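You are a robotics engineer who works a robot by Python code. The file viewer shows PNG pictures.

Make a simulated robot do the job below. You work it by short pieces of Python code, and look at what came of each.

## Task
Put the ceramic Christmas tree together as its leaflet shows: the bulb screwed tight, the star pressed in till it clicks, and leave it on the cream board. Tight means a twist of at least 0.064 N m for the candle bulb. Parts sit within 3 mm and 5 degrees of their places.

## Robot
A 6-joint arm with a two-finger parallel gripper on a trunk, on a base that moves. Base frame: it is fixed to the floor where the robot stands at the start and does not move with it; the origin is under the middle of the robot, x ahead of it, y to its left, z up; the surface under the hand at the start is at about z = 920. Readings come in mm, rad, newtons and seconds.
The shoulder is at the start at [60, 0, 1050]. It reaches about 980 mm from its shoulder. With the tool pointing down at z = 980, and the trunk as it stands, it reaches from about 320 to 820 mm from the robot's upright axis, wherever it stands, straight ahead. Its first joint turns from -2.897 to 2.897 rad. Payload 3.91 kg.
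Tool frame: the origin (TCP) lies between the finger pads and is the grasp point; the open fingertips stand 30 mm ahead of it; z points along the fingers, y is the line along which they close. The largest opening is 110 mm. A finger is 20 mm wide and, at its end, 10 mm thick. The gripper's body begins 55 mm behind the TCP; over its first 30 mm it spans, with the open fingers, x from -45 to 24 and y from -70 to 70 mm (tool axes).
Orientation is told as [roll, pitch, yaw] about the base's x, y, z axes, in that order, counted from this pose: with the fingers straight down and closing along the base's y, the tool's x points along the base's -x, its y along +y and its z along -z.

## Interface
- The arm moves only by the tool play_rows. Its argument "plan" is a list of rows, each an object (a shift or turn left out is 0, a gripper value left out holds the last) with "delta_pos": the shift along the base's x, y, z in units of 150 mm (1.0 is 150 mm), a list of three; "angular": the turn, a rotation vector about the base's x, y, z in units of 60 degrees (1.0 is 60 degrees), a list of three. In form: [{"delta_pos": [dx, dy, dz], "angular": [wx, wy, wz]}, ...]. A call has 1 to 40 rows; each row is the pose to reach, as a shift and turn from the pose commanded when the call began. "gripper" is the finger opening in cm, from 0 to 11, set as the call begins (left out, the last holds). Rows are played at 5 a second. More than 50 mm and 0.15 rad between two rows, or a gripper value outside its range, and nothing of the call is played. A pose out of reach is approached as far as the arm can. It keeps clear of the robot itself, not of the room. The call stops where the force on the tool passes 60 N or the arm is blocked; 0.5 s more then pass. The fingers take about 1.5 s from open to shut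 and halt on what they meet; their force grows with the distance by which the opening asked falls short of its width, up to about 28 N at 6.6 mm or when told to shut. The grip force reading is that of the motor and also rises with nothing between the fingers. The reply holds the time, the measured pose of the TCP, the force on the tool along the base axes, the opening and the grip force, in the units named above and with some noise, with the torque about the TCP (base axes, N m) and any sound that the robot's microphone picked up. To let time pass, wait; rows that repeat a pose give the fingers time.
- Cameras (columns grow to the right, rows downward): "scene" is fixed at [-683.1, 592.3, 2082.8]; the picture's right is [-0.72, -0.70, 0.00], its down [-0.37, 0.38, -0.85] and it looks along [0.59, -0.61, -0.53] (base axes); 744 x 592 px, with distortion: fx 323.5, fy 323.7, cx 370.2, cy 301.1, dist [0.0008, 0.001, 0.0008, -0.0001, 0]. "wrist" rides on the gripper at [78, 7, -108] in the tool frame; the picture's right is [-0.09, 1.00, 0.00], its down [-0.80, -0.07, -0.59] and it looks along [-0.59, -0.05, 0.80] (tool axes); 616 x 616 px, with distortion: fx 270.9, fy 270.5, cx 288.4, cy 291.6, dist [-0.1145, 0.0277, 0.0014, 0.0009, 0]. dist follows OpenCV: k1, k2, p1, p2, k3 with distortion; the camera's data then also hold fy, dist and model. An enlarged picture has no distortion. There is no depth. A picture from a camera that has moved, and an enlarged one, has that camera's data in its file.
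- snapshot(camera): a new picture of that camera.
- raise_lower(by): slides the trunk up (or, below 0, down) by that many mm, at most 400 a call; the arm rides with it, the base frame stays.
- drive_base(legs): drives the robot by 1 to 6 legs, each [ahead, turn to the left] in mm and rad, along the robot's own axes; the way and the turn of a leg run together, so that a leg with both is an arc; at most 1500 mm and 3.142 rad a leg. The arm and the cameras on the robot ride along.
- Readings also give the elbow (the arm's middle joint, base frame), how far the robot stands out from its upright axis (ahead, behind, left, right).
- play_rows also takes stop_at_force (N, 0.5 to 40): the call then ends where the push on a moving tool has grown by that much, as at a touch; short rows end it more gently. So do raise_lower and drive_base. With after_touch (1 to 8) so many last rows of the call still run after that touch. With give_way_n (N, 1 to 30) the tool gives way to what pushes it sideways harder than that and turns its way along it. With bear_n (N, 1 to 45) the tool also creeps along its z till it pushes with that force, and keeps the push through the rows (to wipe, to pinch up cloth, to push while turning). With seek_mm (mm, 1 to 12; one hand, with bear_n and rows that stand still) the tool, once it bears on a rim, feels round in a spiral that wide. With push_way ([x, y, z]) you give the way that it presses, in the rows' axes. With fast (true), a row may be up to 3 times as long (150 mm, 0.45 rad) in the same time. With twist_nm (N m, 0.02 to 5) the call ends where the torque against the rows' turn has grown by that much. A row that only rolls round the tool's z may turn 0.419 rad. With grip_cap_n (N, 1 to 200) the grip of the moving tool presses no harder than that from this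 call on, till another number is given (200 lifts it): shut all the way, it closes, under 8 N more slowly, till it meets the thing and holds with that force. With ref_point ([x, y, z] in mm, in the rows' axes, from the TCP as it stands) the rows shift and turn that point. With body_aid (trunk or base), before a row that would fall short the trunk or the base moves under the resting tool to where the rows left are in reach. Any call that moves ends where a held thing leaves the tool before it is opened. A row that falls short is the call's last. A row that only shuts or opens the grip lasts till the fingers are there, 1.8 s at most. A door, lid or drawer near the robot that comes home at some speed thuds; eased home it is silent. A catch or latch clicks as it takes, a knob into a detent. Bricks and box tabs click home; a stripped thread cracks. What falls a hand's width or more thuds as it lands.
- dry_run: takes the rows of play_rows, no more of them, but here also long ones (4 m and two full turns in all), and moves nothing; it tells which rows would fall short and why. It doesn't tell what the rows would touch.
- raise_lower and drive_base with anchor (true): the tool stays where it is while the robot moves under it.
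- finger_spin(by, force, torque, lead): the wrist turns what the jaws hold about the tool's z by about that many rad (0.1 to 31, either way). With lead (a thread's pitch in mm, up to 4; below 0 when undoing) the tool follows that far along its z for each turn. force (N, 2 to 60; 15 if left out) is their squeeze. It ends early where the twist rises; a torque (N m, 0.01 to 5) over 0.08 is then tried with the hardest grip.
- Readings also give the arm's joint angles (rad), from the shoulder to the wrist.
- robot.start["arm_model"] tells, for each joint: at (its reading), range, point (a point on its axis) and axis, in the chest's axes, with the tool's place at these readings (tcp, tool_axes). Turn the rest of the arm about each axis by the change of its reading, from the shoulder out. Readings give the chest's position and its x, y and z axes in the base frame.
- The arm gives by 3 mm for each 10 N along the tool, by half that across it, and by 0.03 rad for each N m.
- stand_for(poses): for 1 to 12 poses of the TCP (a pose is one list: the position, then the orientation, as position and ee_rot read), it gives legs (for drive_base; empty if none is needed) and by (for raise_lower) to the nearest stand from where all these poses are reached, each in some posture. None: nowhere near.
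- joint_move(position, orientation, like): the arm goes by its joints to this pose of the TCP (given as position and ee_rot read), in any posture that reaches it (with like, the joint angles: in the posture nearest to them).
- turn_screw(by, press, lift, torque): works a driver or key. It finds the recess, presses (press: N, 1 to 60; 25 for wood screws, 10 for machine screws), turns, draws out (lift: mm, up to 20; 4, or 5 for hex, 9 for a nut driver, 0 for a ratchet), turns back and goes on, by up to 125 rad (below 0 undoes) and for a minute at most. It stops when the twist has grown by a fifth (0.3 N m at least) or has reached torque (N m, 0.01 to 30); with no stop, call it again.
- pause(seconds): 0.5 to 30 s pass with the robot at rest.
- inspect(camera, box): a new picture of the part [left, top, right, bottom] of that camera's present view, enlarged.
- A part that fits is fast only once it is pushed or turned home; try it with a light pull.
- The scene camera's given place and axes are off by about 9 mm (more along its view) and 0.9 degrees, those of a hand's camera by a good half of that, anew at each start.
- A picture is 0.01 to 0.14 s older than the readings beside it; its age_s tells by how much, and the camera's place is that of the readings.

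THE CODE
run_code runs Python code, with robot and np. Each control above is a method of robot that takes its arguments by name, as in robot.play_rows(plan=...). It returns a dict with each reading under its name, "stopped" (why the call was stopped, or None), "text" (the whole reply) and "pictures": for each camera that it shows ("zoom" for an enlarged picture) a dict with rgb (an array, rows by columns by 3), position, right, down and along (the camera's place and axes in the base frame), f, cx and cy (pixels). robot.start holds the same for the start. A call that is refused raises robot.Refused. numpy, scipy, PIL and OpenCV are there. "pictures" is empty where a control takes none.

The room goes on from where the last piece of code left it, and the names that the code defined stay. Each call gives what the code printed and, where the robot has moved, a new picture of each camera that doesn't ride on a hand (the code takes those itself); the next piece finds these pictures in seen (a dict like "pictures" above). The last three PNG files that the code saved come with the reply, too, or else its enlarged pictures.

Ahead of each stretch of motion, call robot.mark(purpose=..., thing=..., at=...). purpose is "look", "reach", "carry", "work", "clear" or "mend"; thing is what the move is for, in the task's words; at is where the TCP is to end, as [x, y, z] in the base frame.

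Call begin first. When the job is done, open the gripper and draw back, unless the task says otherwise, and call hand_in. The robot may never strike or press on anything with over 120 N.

Request:
begin()

```text
The code runs in /workdir/runs/start0.
time: 0.0
position: [391.5, -61.7, 1194.5]
ee_rot: [-0.001, 0.0, -0.001]
wrist_force: [-0.3, -0.5, 0.0]
torque: [-0.01, 0.02, 0.0]
width: 109.7
grip_force: 0.1
joint angles: [0.187, -0.173, 0.0, 1.984, 0.0, 1.33, -0.187]
elbow: [30.4, 3.4, 1450.9]
trunk travel left (down, up): [-475.0, 135.0]
robot x, y, heading: [-2.3, 1.0, 0.003]
stands out: [436.0, 260.0, 263.0, 263.0]
chest position: [0.2, 1.3, 1049.9]
chest axes: [[1.0, 0.0, 0.0], [0.0, 1.0, 0.0], [0.0, 0.0, 1.0]]
at 0 s; pictures: scene
```

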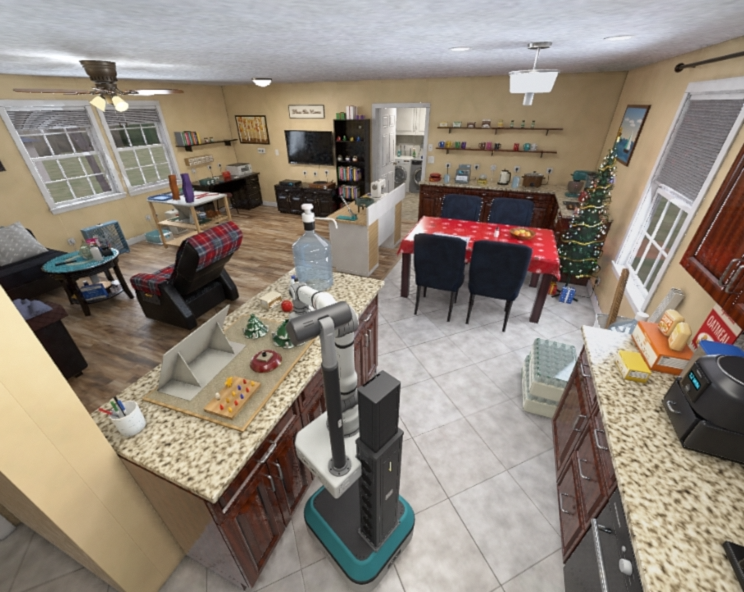

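```python
from PIL import Image
import json
print({k:v for k,v in robot.start.items() if k not in('pictures','text')})
def save(p,name,scale=1):
    im=Image.fromarray(np.asarray(p['rgb']).astype('uint8'))
    if scale!=1: im=im.resize((int(im.width*scale),int(im.height*scale)),Image.LANCZOS)
    im.save(name)
r=robot.inspect(camera='scene',box=[140,270,340,440]); Z0=r['pictures']['zoom']; save(Z0,'z0.png')
print({k:v for k,v in Z0.items() if k!='rgb'}, Z0['rgb'].shape)
r=robot.snapshot(camera='wrist'); W0=r['pictures']['wrist']; save(W0,'w0.png',1.5)
print({k:v for k,v in W0.items() if k!='rgb'})
```

```text
{'stopped': None, 'time': 0.0, 'position': [391.5, -61.7, 1194.5], 'ee_rot': [-0.001, 0.0, -0.001], 'wrist_force': [-0.3, -0.5, 0.0], 'torque': [-0.01, 0.02, 0.0], 'width': 109.7, 'grip_force': 0.1, 'joint angles': [0.187, -0.173, 0.0, 1.984, 0.0, 1.33, -0.187], 'elbow': [30.4, 3.4, 1450.9], 'trunk travel left (down, up)': [-475.0, 135.0], 'robot x, y, heading': [-2.3, 1.0, 0.003], 'stands out': [436.0, 260.0, 263.0, 263.0], 'chest position': [0.2, 1.3, 1049.9], 'chest axes': [[1.0, 0.0, 0.0], [0.0, 1.0, 0.0], [0.0, 0.0, 1.0]], 'arm_model': {'at': [0.18675, -0.17279, 0.0, 1.98496, 0.0, 1.32942, -0.18658], 'range': [[-2.86234, 2.86234], [-1.46608, 2.05949], [0.0, 0.0], [0.03491, 2.56563], [-2.86234, 2.86234], [-2.00713, 2.00713], [-3.00197, 3.00197]], 'point': [[60.0, 0.0, -159.8], [60.0, 0.0, 0.2], [39.7, 3.8, 118.4], [29.0, 5.8, 400.7], [150.8, -17.2, 409.1], [390.9, -62.5, 349.0], [390.9, -62.5, 279.0]], 'axis': [[0.0, 0.0, -1.0], [0.1856, 0.9826, 0.0], [0.0, 0.0, 0.0], [0.1856, 0.9826, 0.0], [0.9542, -0.1802, -0.239], [0.1856, 0.9826, 0.0], [0.0, 0.0, -1.0]], 'slides': [False, False, False, False, False, False, False], 'tcp': [390.9, -62.5, 144.0], 'tool_axes':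 [[-1.0, 0.0, 0.0], [0.0, 1.0, 0.0], [0.0, 0.0, -1.0]]}}
{'position': array([-683.1,  592.3, 2082.8]), 'right': array([-0.718, -0.696,  0.   ]), 'down': array([-0.3719,  0.3837, -0.8453]), 'along': array([ 0.5883, -0.6069, -0.5343]), 'f': 1123.9, 'cx': 823.8, 'cy': 108.3, 'age_s': 0.097} (590, 744, 3)
{'position': array([ 314. ,  -55.4, 1302.6]), 'right': array([ 8.760e-02,  9.961e-01, -1.000e-04]), 'down': array([ 0.8017, -0.0704,  0.5936]), 'along': array([ 0.5913, -0.052 , -0.8048]), 'f': 270.9, 'cx': 288.4, 'cy': 291.6, 'fy': 270.5, 'dist': array([-0.1145,  0.0277,  0.0014,  0.0009,  0.    ]), 'model': 'radial', 'age_s': 0.099}
at 0 s; pictures: z0.png, w0.png
```

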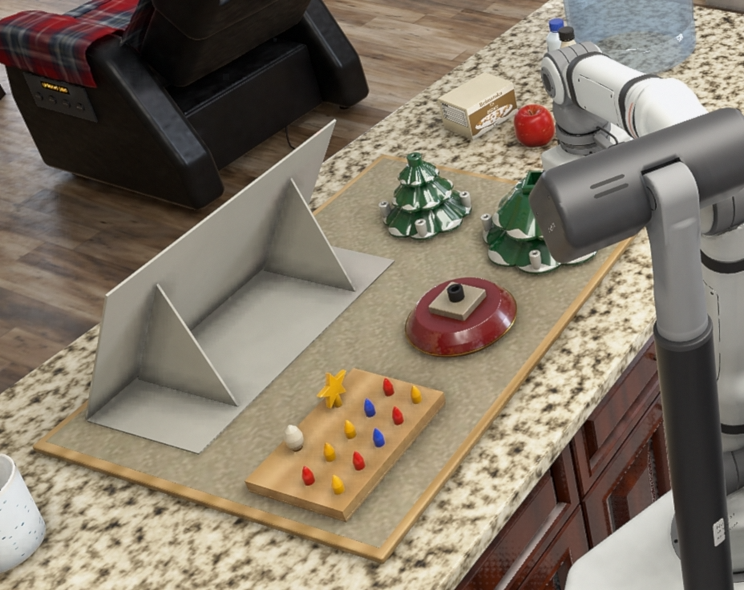

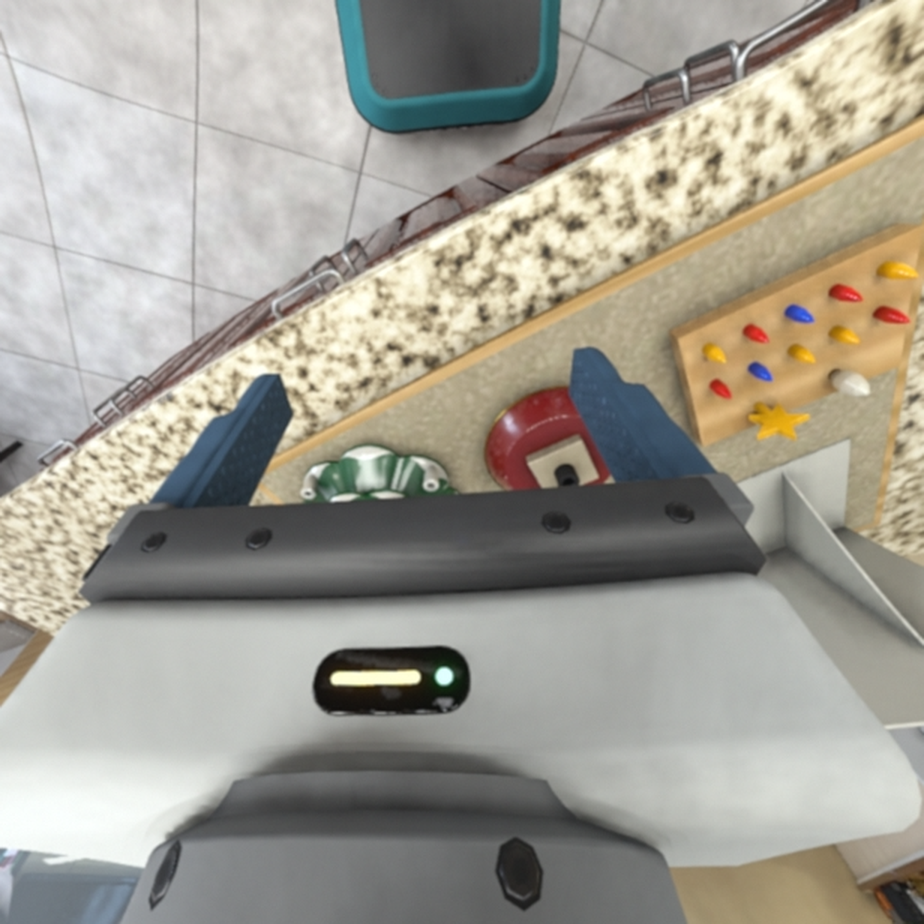

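```python
r=robot.inspect(camera='scene',box=[145,295,265,405]); Z1=r['pictures']['zoom']; save(Z1,'z1.png',1.3)
r=robot.inspect(camera='scene',box=[230,300,310,380]); Z2=r['pictures']['zoom']; save(Z2,'z2.png',1.3)
r=robot.inspect(camera='scene',box=[198,362,268,422]); Z3=r['pictures']['zoom']; save(Z3,'z3.png',1.3)
```

```text
at 0 s; pictures: z1.png, z2.png, z3.png
```

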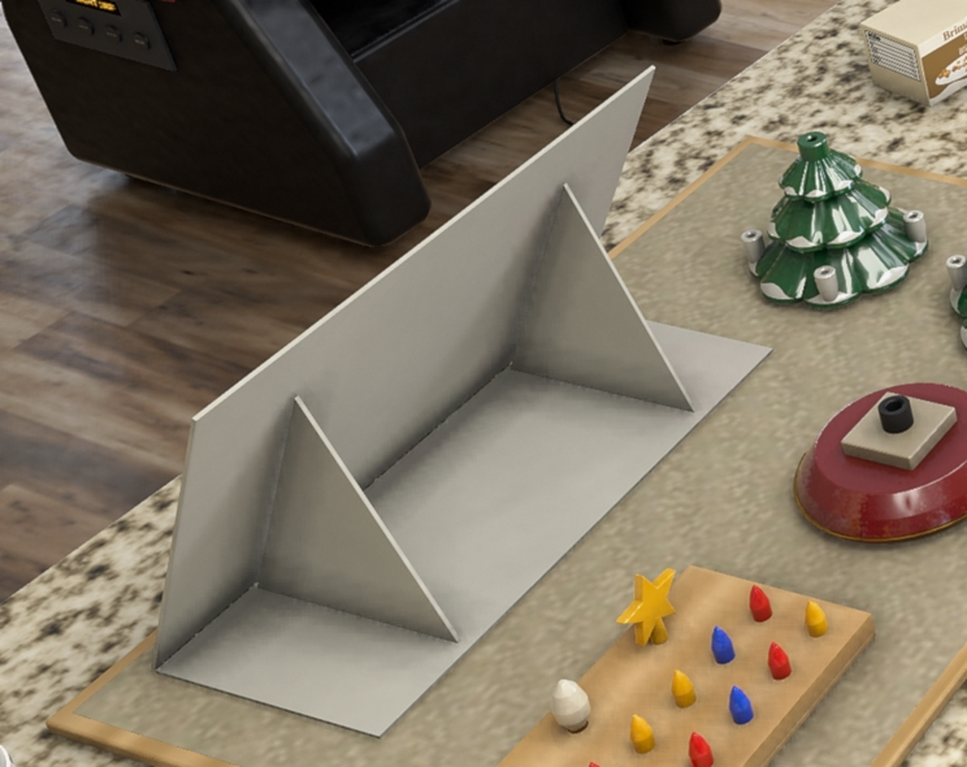

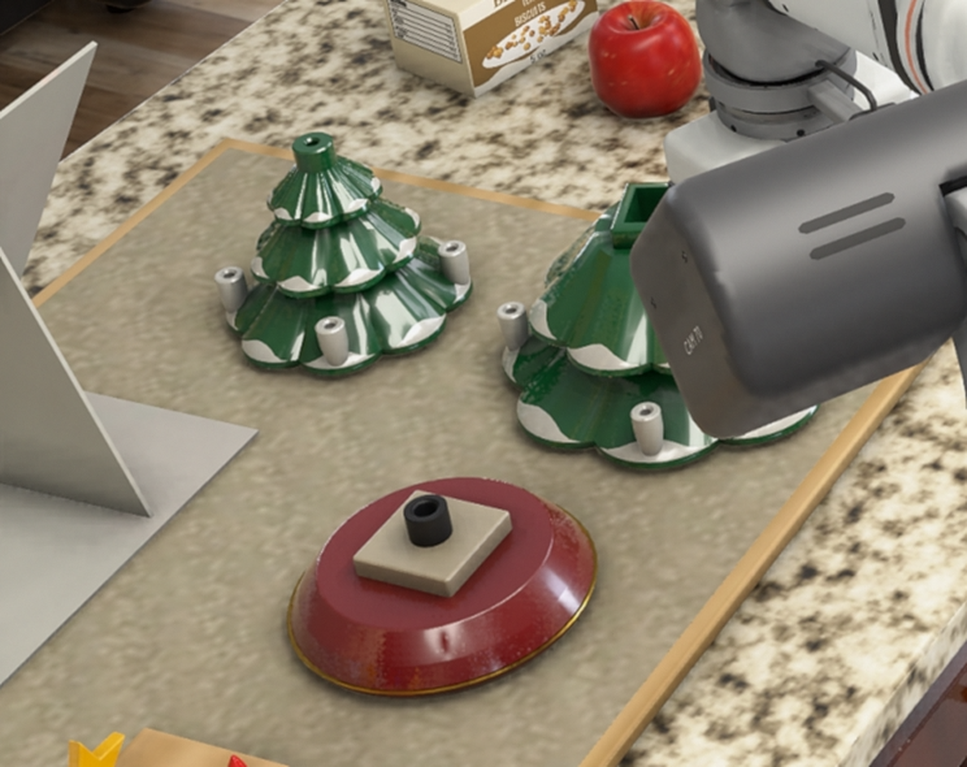

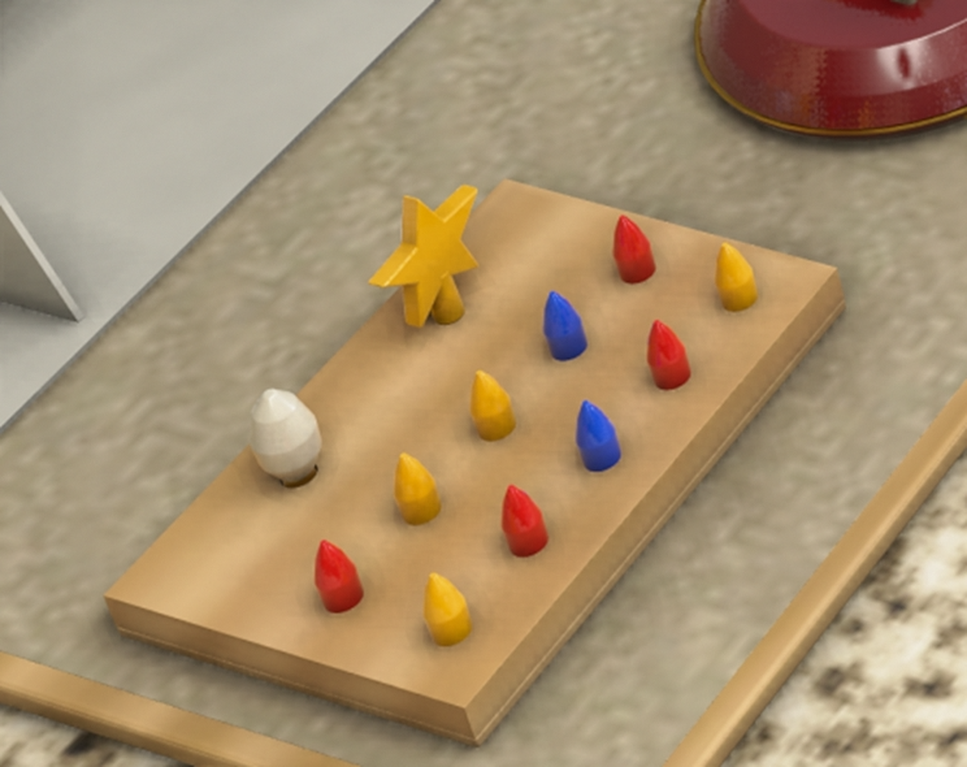

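```python
import cv2
from scipy.spatial.transform import Rotation as Rot
np.set_printoptions(precision=1,suppress=True,linewidth=160)
def KD(p):
    K=np.array([[p['f'],0,p['cx']],[0,p.get('fy',p['f']),p['cy']],[0,0,1.]])
    D=np.array(p.get('dist',np.zeros(5)),float)
    return K,D
def CR(p):
    R=np.array([p['right'],p['down'],p['along']],float).T
    u,s,vt=np.linalg.svd(R); return u@vt
def ray(p,u,v):
    K,D=KD(p)
    x=cv2.undistortPointsIter(np.array([[[u,v]]],float),K,D,None,None,(cv2.TERM_CRITERIA_COUNT|cv2.TERM_CRITERIA_EPS,100,1e-10))[0,0]
    d=CR(p)@np.array([x[0],x[1],1.]); return np.array(p['position'],float),d/np.linalg.norm(d)
def onz(p,u,v,z):
    o,d=ray(p,u,v); return o+d*(z-o[2])/d[2]
def proj(p,X):
    K,D=KD(p); X=np.atleast_2d(np.array(X,float))
    Xc=(X-np.array(p['position']))@CR(p)
    uv,_=cv2.projectPoints(Xc,np.zeros(3),np.zeros(3),K,D); return uv[:,0,:]
def tri(obs):
    A=np.zeros((3,3));b=np.zeros(3);rs=[]
    for p,u,v in obs:
        o,d=ray(p,u,v);M=np.eye(3)-np.outer(d,d);A+=M;b+=M@o;rs.append((o,M))
    X=np.linalg.solve(A,b);return X,np.array([np.linalg.norm(M@(X-o)) for o,M in rs])
for n,(u,v) in dict(board_nl=(381,553),board_fl=(35,445),board_fr=(384,154),board_nr=(632,238),stand_fl=(88,418),stand_nl=(199,451),stand_nr=(393,261),base=(461,318),top=(424,212),low=(540,240),blk1=(248,490),blk2=(345,519),blk3=(444,402)).items():
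    print(n,onz(Z0,u,v,925))
# triangulate
s=1.3
print('socket',tri([(Z2,427/s,505/s),(W0,567/1.5,479/1.5)]))
print('bulb',tri([(Z3,273/s,393/s),(W0,869/1.5,391/1.5)]))
print('blk corner',tri([(Z3,836/s,268/s),(W0,673/1.5,331/1.5)]))
print('blk corner2',tri([(Z3,506/s,180/s),(W0,702/1.5,446/1.5)]))
print('stand nl',tri([(Z1,380/s,736/s),(W0,850/1.5,440/1.5)]))
print('stand brace',tri([(Z1,458/s,641/s),(W0,784/1.5,473/1.5)]))
```

```text
board_nl [281.8 351.2 925. ]
board_fl [758.9 587.2 925. ]
board_fr [1055.9  -57.1  925. ]
board_nr [ 540.8 -221.   925. ]
stand_fl [759.4 523.6 925. ]
stand_nl [594.6 441.7 925. ]
stand_nr [766.9  78.6 925. ]
base [572.9  72.6 925. ]
top [847.4 -20.2 925. ]
low [ 644.1 -113.7  925. ]
blk1 [486.7 423.1 925. ]
blk2 [358.1 358.6 925. ]
blk3 [441.8 176.1 925. ]
socket (array([609.6,  61.3, 970.3]), array([14., 14.]))
bulb (array([514.7, 352.4, 978.3]), array([14.6, 14.6]))
blk corner (array([472.7, 168.2, 922. ]), array([8.4, 8.4]))
blk corner2 (array([607.4, 232.9, 930.9]), array([16.1, 16.1]))
stand nl (array([623. , 442.7, 919.7]), array([17.6, 17.6]))
stand brace (array([669.3, 372.7, 921.1]), array([18.4, 18.4]))
at 0 s; pictures: none, as the robot has not moved
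```

```python
n=np.array([0.911,0.412,0]);t=np.array([-0.412,0.911,0])
for (u,v) in [(5,495),(300,312),(520,195),(760,72),(890,8)]:
    X=onz(W0,u/1.5,v/1.5,920);print('counter edge',X,round(X@n,1))
for (u,v) in [(262,470),(500,330),(700,224),(900,130)]:
    X=onz(W0,u/1.5,v/1.5,925);print('board edge',X,round(X@n,1))
for (u,v) in [(385,132),(450,128),(520,120),(352,95),(558,75),(335,5),(562,5)]:
    X=onz(W0,u/1.5,v/1.5,200);print('base',X,round(X@n,1))
# stand height from scene: top-left corner lies in vertical plane of left edge
s=1.3
A=onz(Z1,158/s,668/s,922);B=onz(Z1,380/s,736/s,922);C=onz(Z1,771/s,349/s,922)
print(A,B,C,A@n,B@n,C@n,A@t,B@t,C@t)
for (u,v,tt) in [(195,419,(A@t+B@t)/2),(654,67,C@t)]:
    o,d=ray(Z1,u/s,v/s);X=o+d*(tt-o@t)/(d@t);print('top',X,X@n,X@t)
r=robot.inspect(camera='scene',box=[240,370,440,592]); save(r['pictures']['zoom'],'z1.png',1.3)
r=robot.inspect(camera='wrist',box=[170,0,616,330]); save(r['pictures']['zoom'],'z2.png',1.5)
```

```text
counter edge [ 644.  -722.4  920. ] 289.1
counter edge [ 432.6 -195.3  920. ] 313.6
counter edge [349.1  15.  920. ] 324.2
counter edge [273.3 196.1 920. ] 329.8
counter edge [251.9 268.  920. ] 339.9
board edge [ 623.3 -297.8  925. ] 445.1
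board edge [467.2  -2.9 925. ] 424.5
board edge [378.7 174.8 925. ] 417.0
board edge [318.5 318.  925. ] 421.1
base [ 256.4 -159.2  200. ] 168.0
base [262.3 -12.1 200. ] 234.0
base [258.  145.5 200. ] 295.0
base [ 177.9 -221.4  200. ] 70.8
base [178.7 226.6 200. ] 256.1
base [  24.7 -228.6  200. ] -71.7
base [ 64.4 227.1 200. ] 152.2
[760.4 523.8 922. ] [594.5 442.8 922. ] [771.3  76.1 922. ] 908.5292109687991 723.998466565965 734.0451438524875 163.8427790518653 158.42768633786082 -248.48274950466137
top [ 627.   460.5 1184.6] 760.9385417344228 161.1352326948631
top [ 808.1   92.7 1179.3] 774.3777363559608 -248.48274950466126
at 0 s; pictures: z1.png, z2.png
```

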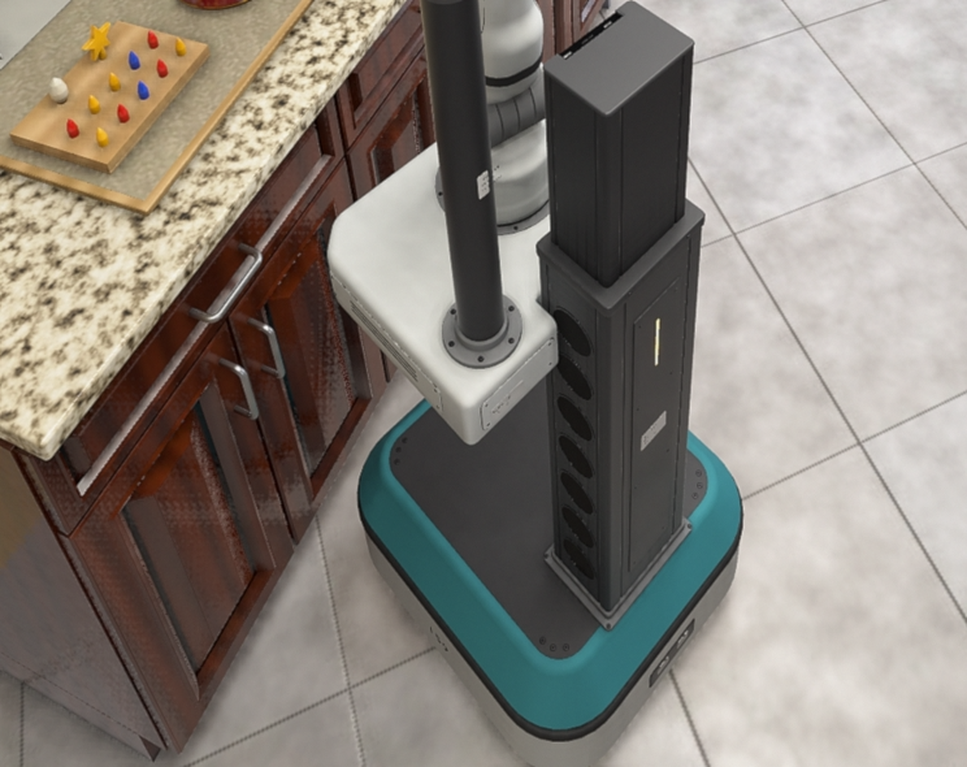

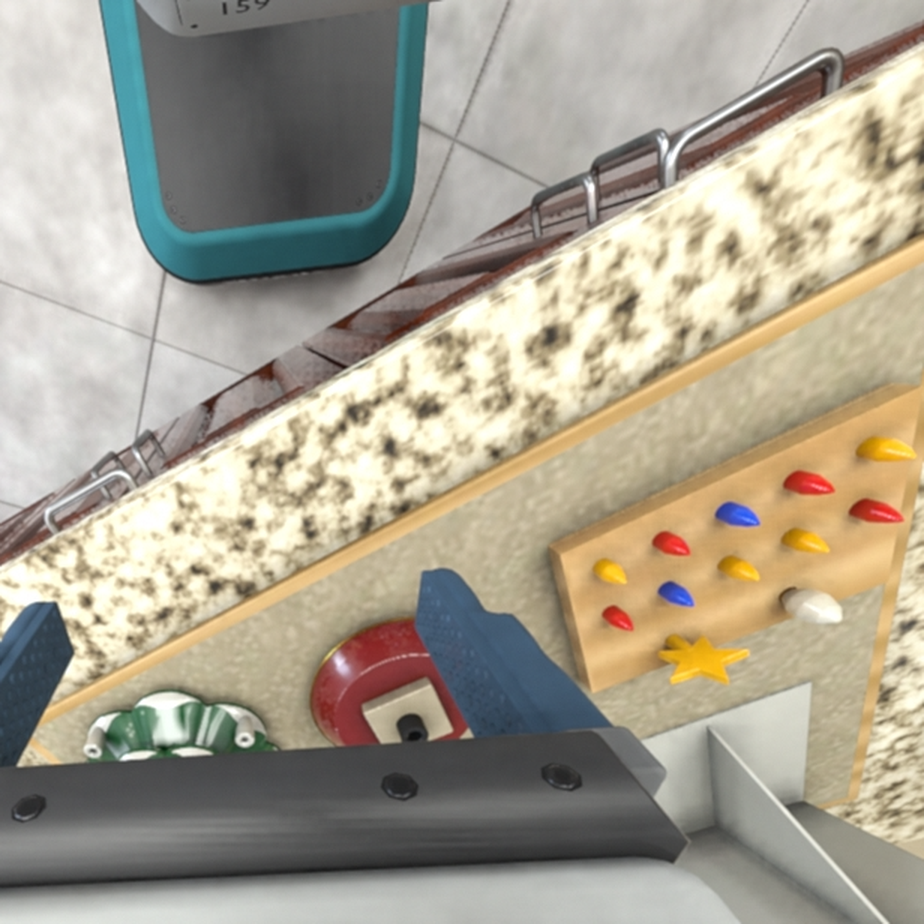

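```python
r=robot.inspect(camera='wrist',box=[170,0,616,330]); ZW=r['pictures']['zoom']
s=1.5
th=np.radians(21.4);n=np.array([np.cos(th),np.sin(th),0]);t=np.array([-n[1],n[0],0])
for nm,pts,z in [('cab bottom',[(415,274),(530,211),(300,343),(700,125),(880,43)],100),('counter',[(30,562),(300,405),(600,225),(900,62)],920),('counter low',[(30,562),(300,405),(600,225),(900,62)],890),('handles',[(830,50),(700,125),(50,510),(120,473)],800),('doorhandles',[(660,130),(590,176),(535,200),(143,432)],650),('base',[(190,281),(160,268),(140,240),(130,180),(360,265),(395,240),(412,205),(420,100),(270,277)],230),('platform',[(170,36),(145,20),(300,20),(435,2)],850)]:
    for u,v in pts:
        X=onz(ZW,u/s,v/s,z);print(nm,X,'n',round(X@n),'t',round(X@t),'r',round(np.hypot(*X[:2])))
print(robot.stand_for(poses=[[875,-35,1020,0,0,0.4],[875,-35,1120,0,0,0.4],[400,350,960,0,0,0.4],[520,345,980,0,0,0.4],[600,50,1200,0,0,0.4],[750,260,1245,0,0,-2.75]])['text'])
```

```text
cab bottom [278.5 265.2 100. ] n 356 t 145 r 385
cab bottom [208.7 458.7 100. ] n 362 t 351 r 504
cab bottom [366.9  47.4 100. ] n 359 t -90 r 370
cab bottom [126.9 712.2 100. ] n 378 t 617 r 723
cab bottom [ 61.3 950.4 100. ] n 404 t 863 r 952
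counter [ 459.4 -245.5  920. ] n 338 t -396 r 521
counter [365.7 -23.5 920. ] n 332 t -155 r 367
counter [290.  149.5 920. ] n 325 t 33 r 326
counter [240.9 278.6 920. ] n 326 t 171 r 368
counter low [ 470.8 -260.4  890. ] n 343 t -414 r 538
counter low [369.8 -21.  890. ] n 337 t -154 r 370
counter low [288.1 165.5 890. ] n 329 t 49 r 332
counter low [235.2 304.8 890. ] n 330 t 198 r 385
handles [208.6 334.5 800. ] n 316 t 235 r 394
handles [235.8 265.4 800. ] n 316 t 161 r 355
handles [ 453.1 -266.   800. ] n 325 t -413 r 525
handles [ 424.5 -187.5  800. ] n 327 t -329 r 464
doorhandles [212.5 326.7 650. ] n 317 t 227 r 390
doorhandles [237.3 273.4 650. ] n 321 t 168 r 362
doorhandles [249.4 226.4 650. ] n 315 t 120 r 337
doorhandles [ 414.3 -188.5  650. ] n 317 t -327 r 455
base [ 258.4 -146.4  230. ] n 187 t -231 r 297
base [ 237.3 -193.6  230. ] n 150 t -267 r 306
base [ 199.9 -219.3  230. ] n 106 t -277 r 297
base [ 130.3 -219.7  230. ] n 41 t -252 r 255
base [262.6 138.2 230. ] n 295 t 33 r 297
base [236.2 193.3 230. ] n 290 t 94 r 305
base [196.7 216.3 230. ] n 262 t 130 r 292
base [ 86.1 215.7 230. ] n 159 t 169 r 232
base [265.  -11.7 230. ] n 242 t -108 r 265
platform [180.1 -88.2 850. ] n 136 t -148 r 201
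platform [ 173.1 -101.4  850. ] n 124 t -158 r 201
platform [180.9 -13.1 850. ] n 164 t -78 r 181
platform [181.2  63.  850. ] n 192 t -7 r 192
legs: None
by: None
at 0 s; pictures: scene, 009_zoom.png
```

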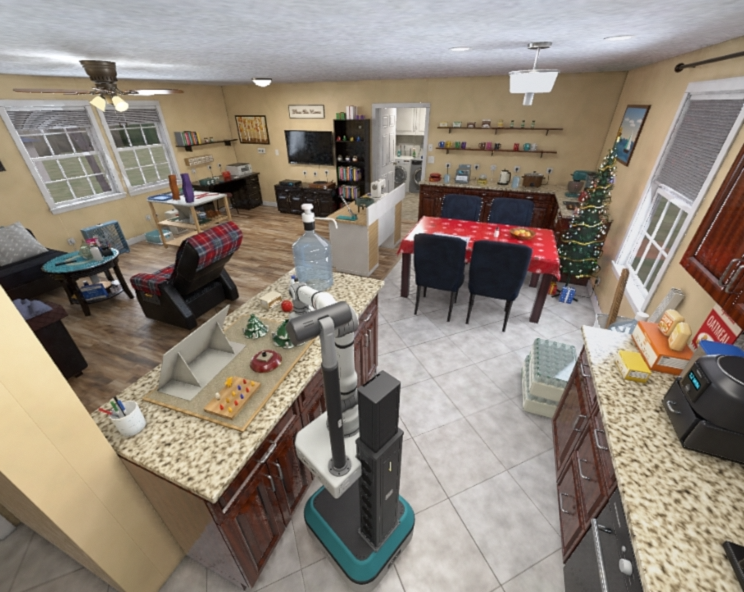

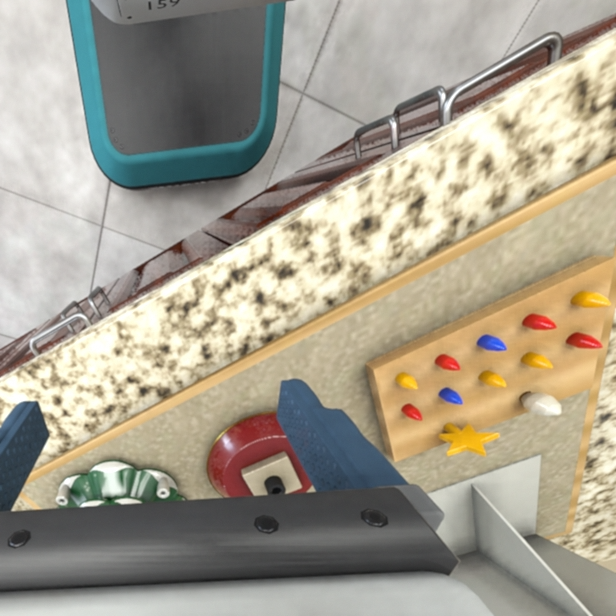

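```python
r=robot.inspect(camera='scene',box=[240,370,440,592]); ZS=r['pictures']['zoom']
s=1.3
for z in (600,685,760,850):
    print(z,[onz(ZS,u/s,v/s,z)[:2] for u,v in [(333,235),(470,405),(482,335),(552,325),(492,190)]])
for z in (230,):
    print(z,[onz(ZS,u/s,v/s,z)[:2] for u,v in [(360,490),(380,545),(510,712),(570,735),(620,700),(742,520),(720,460)]])
print(robot.start['text'])
for P in ([875,-35,1020,0,0,0.4],[750,260,1245,0,0,-2.75],[750,260,1245,0,0,3.1]):
    print(robot.stand_for(poses=[P])['text'])
```

```text
600 [array([306.5, 114.9]), array([-27. , 135.8]), array([32.5, 62.8]), array([-25.9, -13.7]), array([ 195.6, -100.9])]
685 [array([249.8, 142.3]), array([-64.6, 162. ]), array([-8.5, 93.2]), array([-63.6,  21.1]), array([145.2, -61.2])]
760 [array([199.7, 166.4]), array([-97.8, 185.1]), array([-44.7, 120. ]), array([-96.9,  51.7]), array([100.8, -26.1])]
850 [array([139.6, 195.4]), array([-137.6,  212.8]), array([-88.1, 152.1]), array([-136.7,   88.5]), array([47.4, 16. ])]
230 [array([160.4, 221.8]), array([ 78.3, 246. ]), array([-203.3,  246. ]), array([-277.1,  207.8]), array([-298.9,  135.6]), array([-282.6, -150.1]), array([-206.3, -193.6])]
time: 0.0
position: [391.5, -61.7, 1194.5]
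ee_rot: [-0.001, 0.0, -0.001]
wrist_force: [-0.3, -0.5, 0.0]
torque: [-0.01, 0.02, 0.0]
width: 109.7
grip_force: 0.1
joint angles: [0.187, -0.173, 0.0, 1.984, 0.0, 1.33, -0.187]
elbow: [30.4, 3.4, 1450.9]
trunk travel left (down, up): [-475.0, 135.0]
robot x, y, heading: [-2.3, 1.0, 0.003]
stands out: [436.0, 260.0, 263.0, 263.0]
chest position: [0.2, 1.3, 1049.9]
chest axes: [[1.0, 0.0, 0.0], [0.0, 1.0, 0.0], [0.0, 0.0, 1.0]]
legs: [[0.0, -1.107], [335.4, 0.0], [0.0, 1.368]]
by: 100.0
legs: None
by: None
legs: None
by: None
at 0 s; pictures: scene, 012_zoom.png
```

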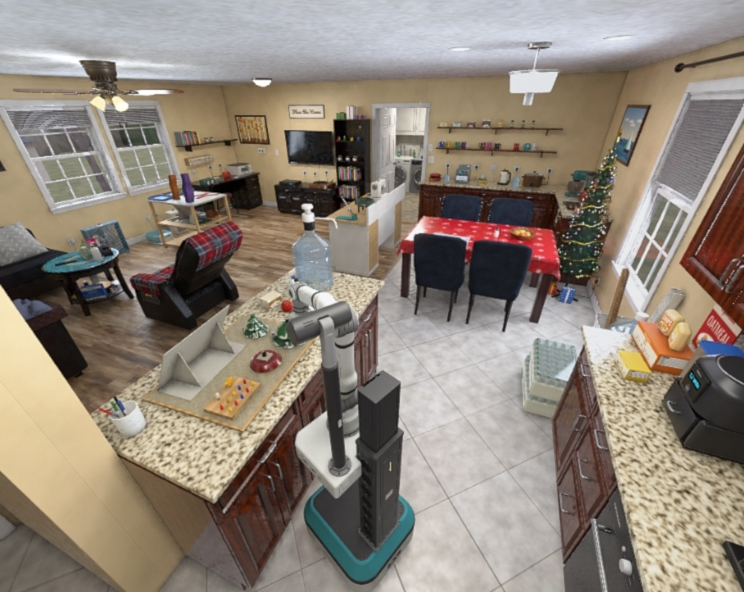

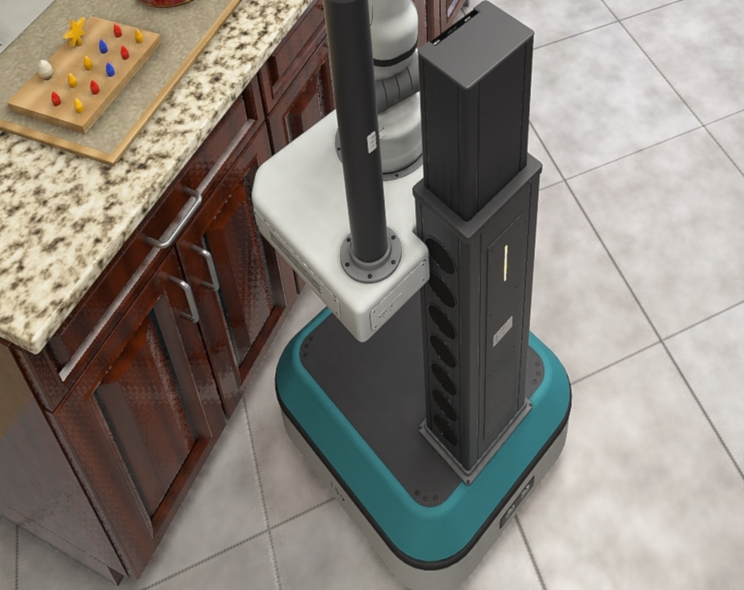

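```python
robot.mark(purpose='look',thing='leaflet',at=[492,-46,1330])
r=robot.raise_lower(by=135);print(r['text'])
W1=robot.snapshot(camera='wrist');R1=W1;W1=W1['pictures']['wrist'];save(W1,'w1.png',1.5)
r=robot.drive_base(legs=[[0,-1.197],[110,0],[78,1.571]]);print(r['text'])
R2=robot.snapshot(camera='wrist');W2=R2['pictures']['wrist'];save(W2,'w2.png',1.5);print(R2['text'])
```

```text
time: 2.2
position: [391.3, -62.0, 1328.0]
ee_rot: [-0.001, 0.0, -0.001]
wrist_force: [-0.1, -0.1, -0.4]
torque: [0.0, -0.01, -0.02]
width: 109.7
grip_force: 0.1
joint angles: [0.187, -0.173, 0.0, 1.983, 0.0, 1.332, -0.187]
elbow: [31.4, 5.3, 1585.1]
trunk travel left (down, up): [-610.0, 0.0]
robot x, y, heading: [-2.3, 1.0, 0.003]
stands out: [436.0, 260.0, 263.0, 263.0]
chest position: [0.1, -0.5, 1185.0]
chest axes: [[1.0, 0.0, 0.0], [0.0, 1.0, -0.0001], [0.0, 0.0001, 1.0]]
time: 15.1
position: [374.8, -370.1, 1328.7]
ee_rot: [0.0, -0.001, -0.498]
wrist_force: [-0.5, -0.3, 0.6]
torque: [0.0, -0.01, -0.01]
width: 109.7
grip_force: 0.0
joint angles: [0.187, -0.175, 0.0, 1.984, 0.0, 1.33, -0.187]
elbow: [88.5, -134.9, 1581.7]
trunk travel left (down, up): [-609.0, 1.0]
robot x, y, heading: [61.4, -124.9, -0.499]
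stands out: [436.0, 260.0, 263.0, 263.0]
chest position: [60.0, -128.7, 1184.4]
chest axes: [[0.8783, -0.4781, -0.0004], [0.4781, 0.8783, -0.0001], [0.0004, -0.0001, 1.0]]
stops so far: 1
stopped in leg 3: the robot was blocked (base on something outside, ahead, 0.27 m up); the commanded pose is now the measured one
taken
at 15 s; pictures: scene, w1.png, w2.png
```

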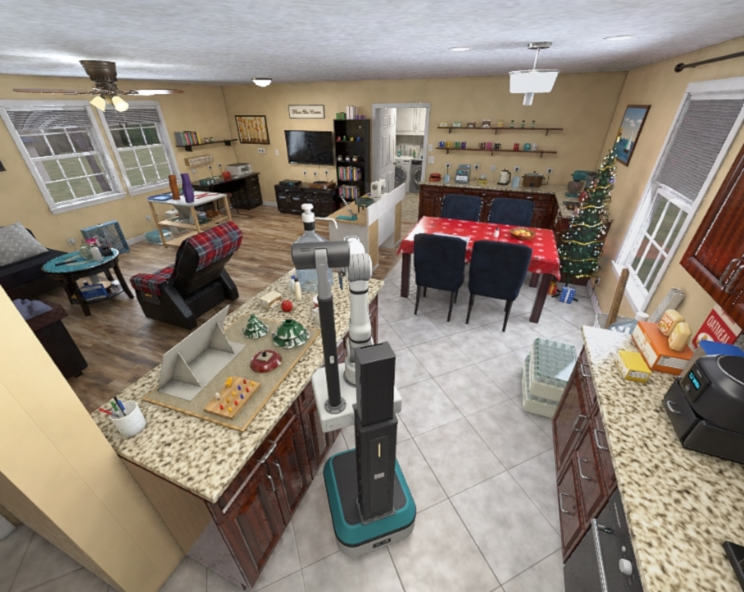

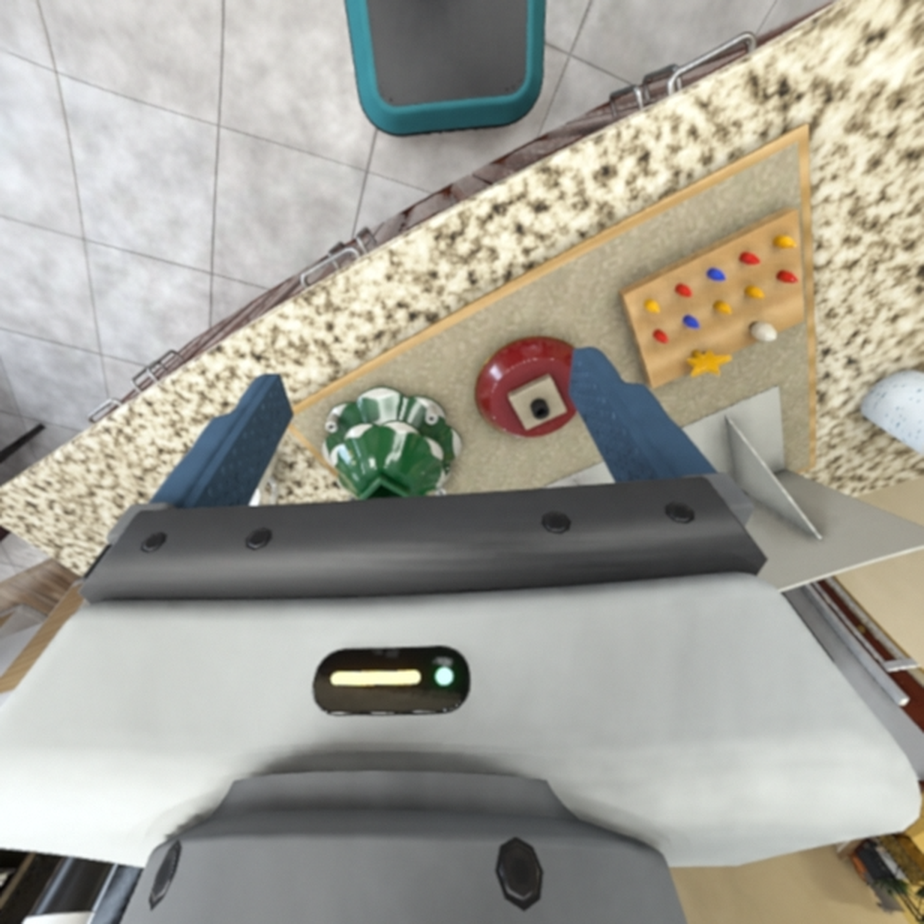

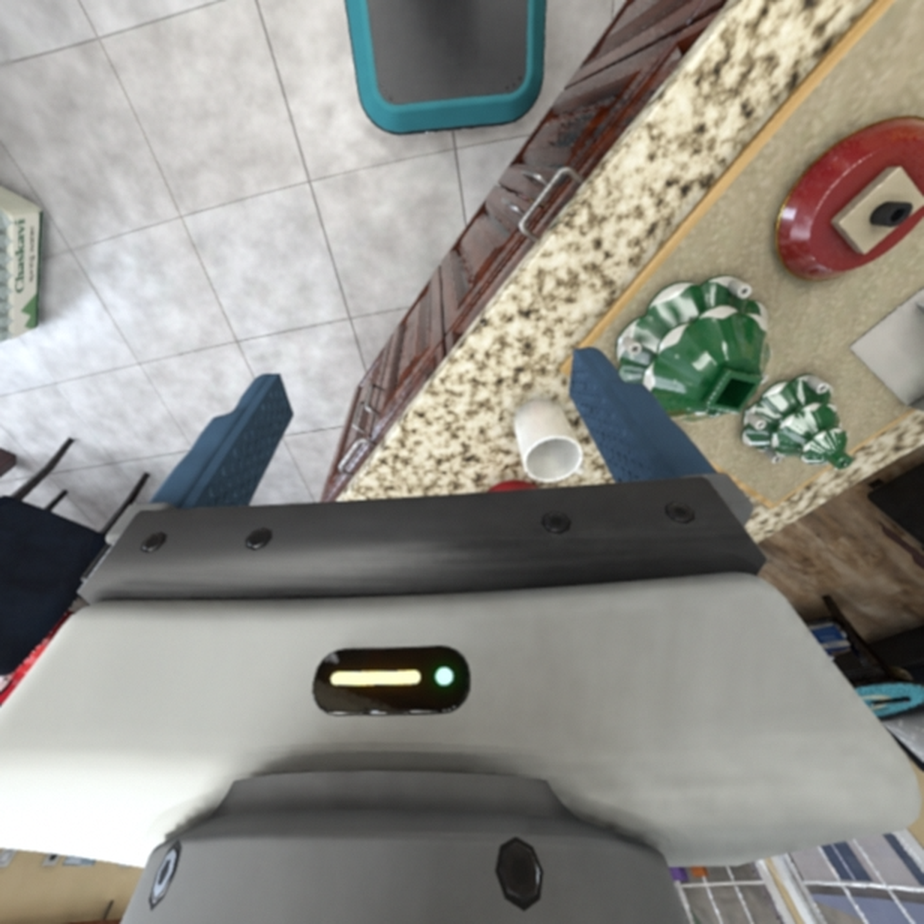

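```python
s=1.5
for nm,p,pts,z in [('counter W2',W2,[(727,8),(620,140),(520,260),(420,385),(345,487)],920),('counter W1',W1,[(830,5),(690,88),(500,180),(300,293),(120,412)],920),('cab W2',W2,[(625,5),(520,150),(440,270),(360,385)],100),('base W2',W2,[(500,124),(530,112),(543,85),(440,131),(390,132),(362,108)],230),('board W1',W1,[(808,125),(295,410),(550,260)],925)]:
    P=np.array([onz(p,u/s,v/s,z) for u,v in pts])
    d=P[0]-P[-1]
    print(nm,'n',P@n,'t',P@t,'normal deg',round(np.degrees(np.arctan2(-d[0],d[1])),1))
print('stand top',tri([(W0,784/1.5,473/1.5),(W1,727/1.5,416/1.5)]))
```

```text
counter W2 n [324.1 323.5 320.6 319.2 324.8] t [-155.  -287.2 -450.  -665.9 -910.8] normal deg 21.5
counter W1 n [323.8 327.6 326.7 331.6 342.8] t [ 225.3  103.3 -109.4 -385.  -763.8] normal deg 22.5
cab W2 n [361.9 359.9 373.6 371.7] t [  119.1  -270.1  -674.2 -1188.8] normal deg 21.8
base W2 n [264.1 307.  295.3 152.9  52.2 -31.8] t [-270.2 -207.  -146.8 -368.3 -440.5 -435.1] normal deg -39.5
board W1 n [413.  471.3 433.3] t [ 215.3 -496.9  -87.1] normal deg 25.2
stand top (array([681.4, 374.7, 934.5]), array([0.5, 0.5]))
at 15 s; pictures: none, as the robot has not moved
```

```python
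robot.mark(purpose='mend',thing='base stand at the counter',at=[463,-15,1329])
r=robot.drive_base(legs=[[-22,0.2],[0,0.4],[38,0.275]]);print(r['text'])
LOG=[]
def snap(name=None,scale=1.5):
    R=robot.snapshot(camera='wrist');p=R['pictures']['wrist']
    LOG.append(dict(p=p,R={k:v for k,v in R.items() if k!='pictures'}))
    if name: save(p,name,scale)
    return p
W3=snap('w3.png');print(LOG[-1]['R'])
```

```text
time: 18.8
position: [468.2, -34.8, 1329.4]
ee_rot: [-0.002, -0.004, 0.356]
wrist_force: [0.3, -0.8, 0.3]
torque: [-0.01, -0.02, 0.02]
width: 109.7
grip_force: 0.0
joint angles: [0.187, -0.176, 0.0, 1.984, 0.0, 1.33, -0.187]
elbow: [103.8, -96.7, 1580.8]
trunk travel left (down, up): [-609.0, 1.0]
robot x, y, heading: [77.9, -113.0, 0.355]
stands out: [435.0, 260.0, 263.0, 263.0]
chest position: [79.8, -114.0, 1183.9]
chest axes: [[0.938, 0.3468, 0.0001], [-0.3467, 0.938, -0.0004], [-0.0003, 0.0003, 1.0]]
stops so far: 1
{'stopped': None, 'text': 'taken', 'taken': ''}
at 19 s; pictures: scene, w3.png
```

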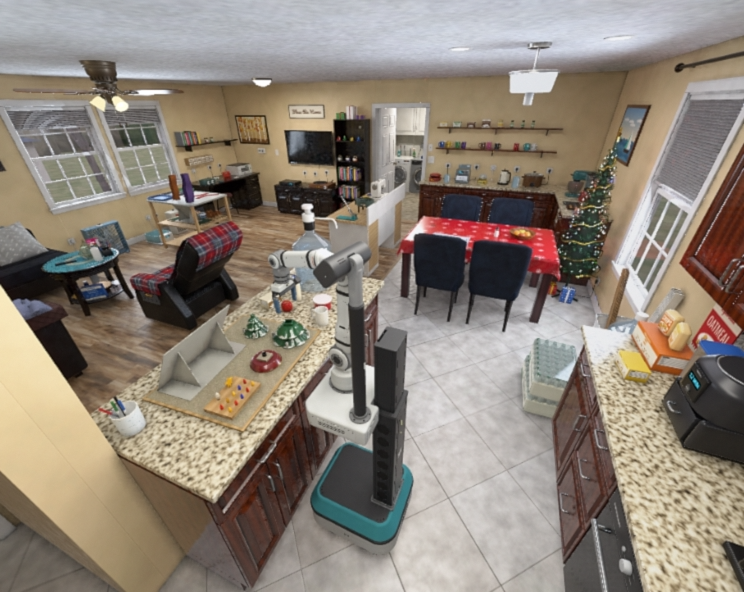

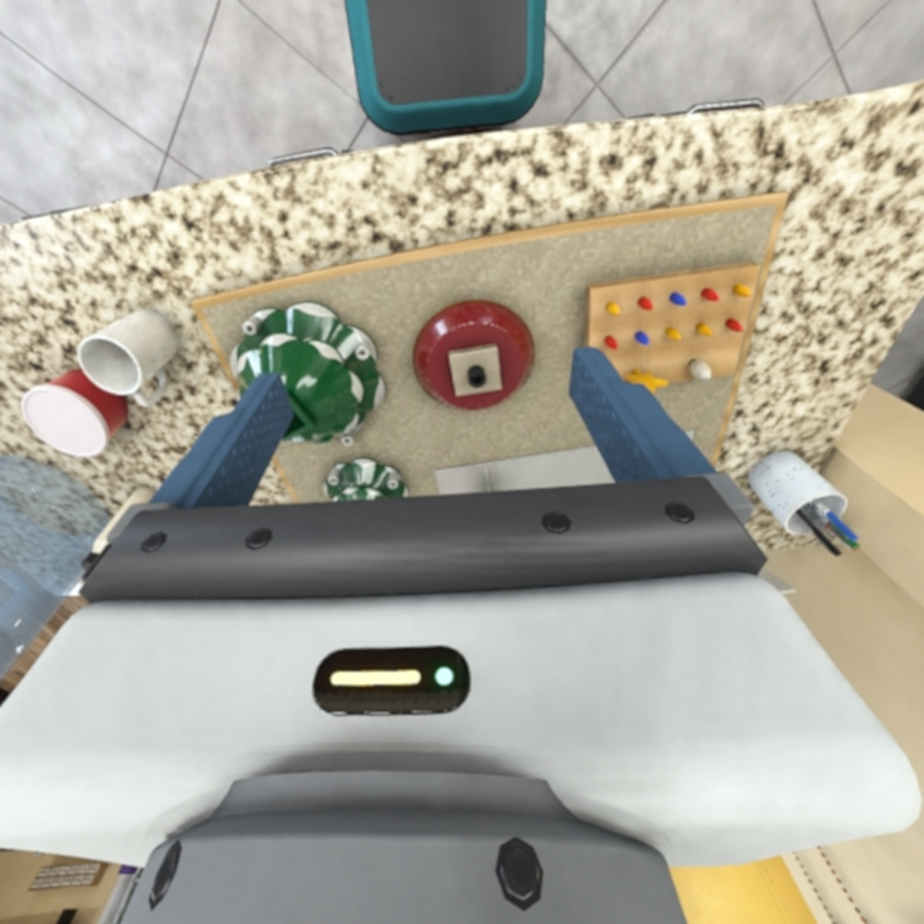

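```python
from scipy.spatial.transform import Slerp
R0=np.diag([-1.,1,-1])
def RM(rpy): return Rot.from_euler('xyz',rpy).as_matrix()@R0
def RPY(R): return Rot.from_matrix(R@R0).as_euler('xyz')
class S: pass
S.last=r; S.cp=np.array(r['position'],float); S.cR=RM(r['ee_rot'])
def upd(r):
    S.last=r; S.p=np.array(r['position'],float); S.R=RM(r['ee_rot'])
upd(r)
def brief(r):
    keys=['time','position','ee_rot','wrist_force','torque','width','grip_force']
    extra=[l for l in r['text'].split('\n') if not any(l.startswith(k) for k in keys+['elbow','trunk','robot x','stands out','chest','stops so far'])]
    print(' | '.join(f"{k}:{r[k]}" for k in keys if k in r),'|',' ; '.join(extra))
def path(wps,vmax=42.,wmax=0.135,blend=True,nmin=2,ease=True):
    """wps: list of (pos,R); returns poses along a rounded path with eased speed"""
    P=[S.cp]+[np.array(w[0],float) for w in wps]; Rs=[S.cR]+[w[1] for w in wps]
    dp=[];dR=[];
    for i in range(len(wps)):
        rv=Rot.from_matrix(Rs[i+1]@Rs[i].T).as_rotvec()
        L=max(np.linalg.norm(P[i+1]-P[i])/vmax,np.linalg.norm(rv)/wmax,1e-3)
        m=max(int(L*20),2)
        for k in range(m):
            f=(k+1)/m; dp.append(P[i]+f*(P[i+1]-P[i])); dR.append(Rot.from_rotvec(rv*f).as_matrix()@Rs[i])
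    dp=np.array([S.cp]+dp); dR=[S.cR]+dR
    if blend and len(wps)>1:
        w=12; q=dp.copy()
        for i in range(len(dp)):
            h=min(w,i,len(dp)-1-i); q[i]=dp[i-h:i+h+1].mean(0)
        dp=q
    c=[0]
    for i in range(1,len(dp)):
        c.append(c[-1]+max(np.linalg.norm(dp[i]-dp[i-1])/vmax,Rot.from_matrix(dR[i]@dR[i-1].T).magnitude()/wmax,1e-9))
    c=np.array(c);T=c[-1]
    N=max(nmin,int(np.ceil(T+(2 if ease else 0))))
    if ease:
        v=np.array([min(1,(k+1)/3,(N-k)/3) for k in range(N)])
    else: v=np.ones(N)
    sv=np.cumsum(v)/v.sum()*T
    out=[]
    for x in sv:
        i=int(min(np.searchsorted(c,x),len(c)-1));i=max(i,1);f=np.clip((x-c[i-1])/(c[i]-c[i-1]),0,1)
        rv=Rot.from_matrix(dR[i]@dR[i-1].T).as_rotvec()
        out.append((dp[i-1]+f*(dp[i]-dp[i-1]),Rot.from_rotvec(rv*f).as_matrix()@dR[i-1]))
    return out
def rows(poses):
    return [dict(delta_pos=[float(x) for x in (p-S.cp)/150],angular=[float(x) for x in Rot.from_matrix(R@S.cR.T).as_rotvec()/np.radians(60)]) for p,R in poses]
def play(poses,grip=None,quiet=False,**kw):
    pl=rows(poses)
    if grip is not None:
        for x in pl: x['gripper']=grip/10.
    r=robot.play_rows(plan=pl,**kw);upd(r)
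    if r['stopped'] or any(k in kw for k in('bear_n','give_way_n','seek_mm')): S.cp=S.p.copy();S.cR=S.R.copy()
    else: S.cp=np.array(poses[-1][0],float);S.cR=poses[-1][1]
    if not quiet: brief(r)
    return r
def go(wps,grip=None,vmax=42.,wmax=0.135,hold=0,**kw):
    ps=path(wps,vmax,wmax);ps+=[ps[-1]]*hold
    return play(ps,grip,**kw)
def dry(wps):
    print(robot.dry_run(plan=rows(path(wps)))['text'])
def Y(deg): return RM([0,0,np.radians(deg)])
def zoom(box,name=None,scale=1.3,cam='wrist'):
    p=robot.inspect(camera=cam,box=[int(round(b)) for b in box])['pictures']['zoom']
    if name: save(p,name,scale)
    return p
V={}
V['3a']=zoom([140,180,370,350],'z1.png',1.6)
V['3b']=zoom([370,150,540,290],'z2.png',1.6)
V['s3']=zoom([230,300,320,380],'z3.png',1.3,'scene')
look=802*n-45*t+np.array([0,0,1252]);print(look)
dry([([610,110,1310],Y(-60)),(look,Y(-138))])
```

```text
[ 763.1  250.7 1252. ]
every row is in reach
at 19 s; pictures: scene, z1.png, z2.png, z3.png
```

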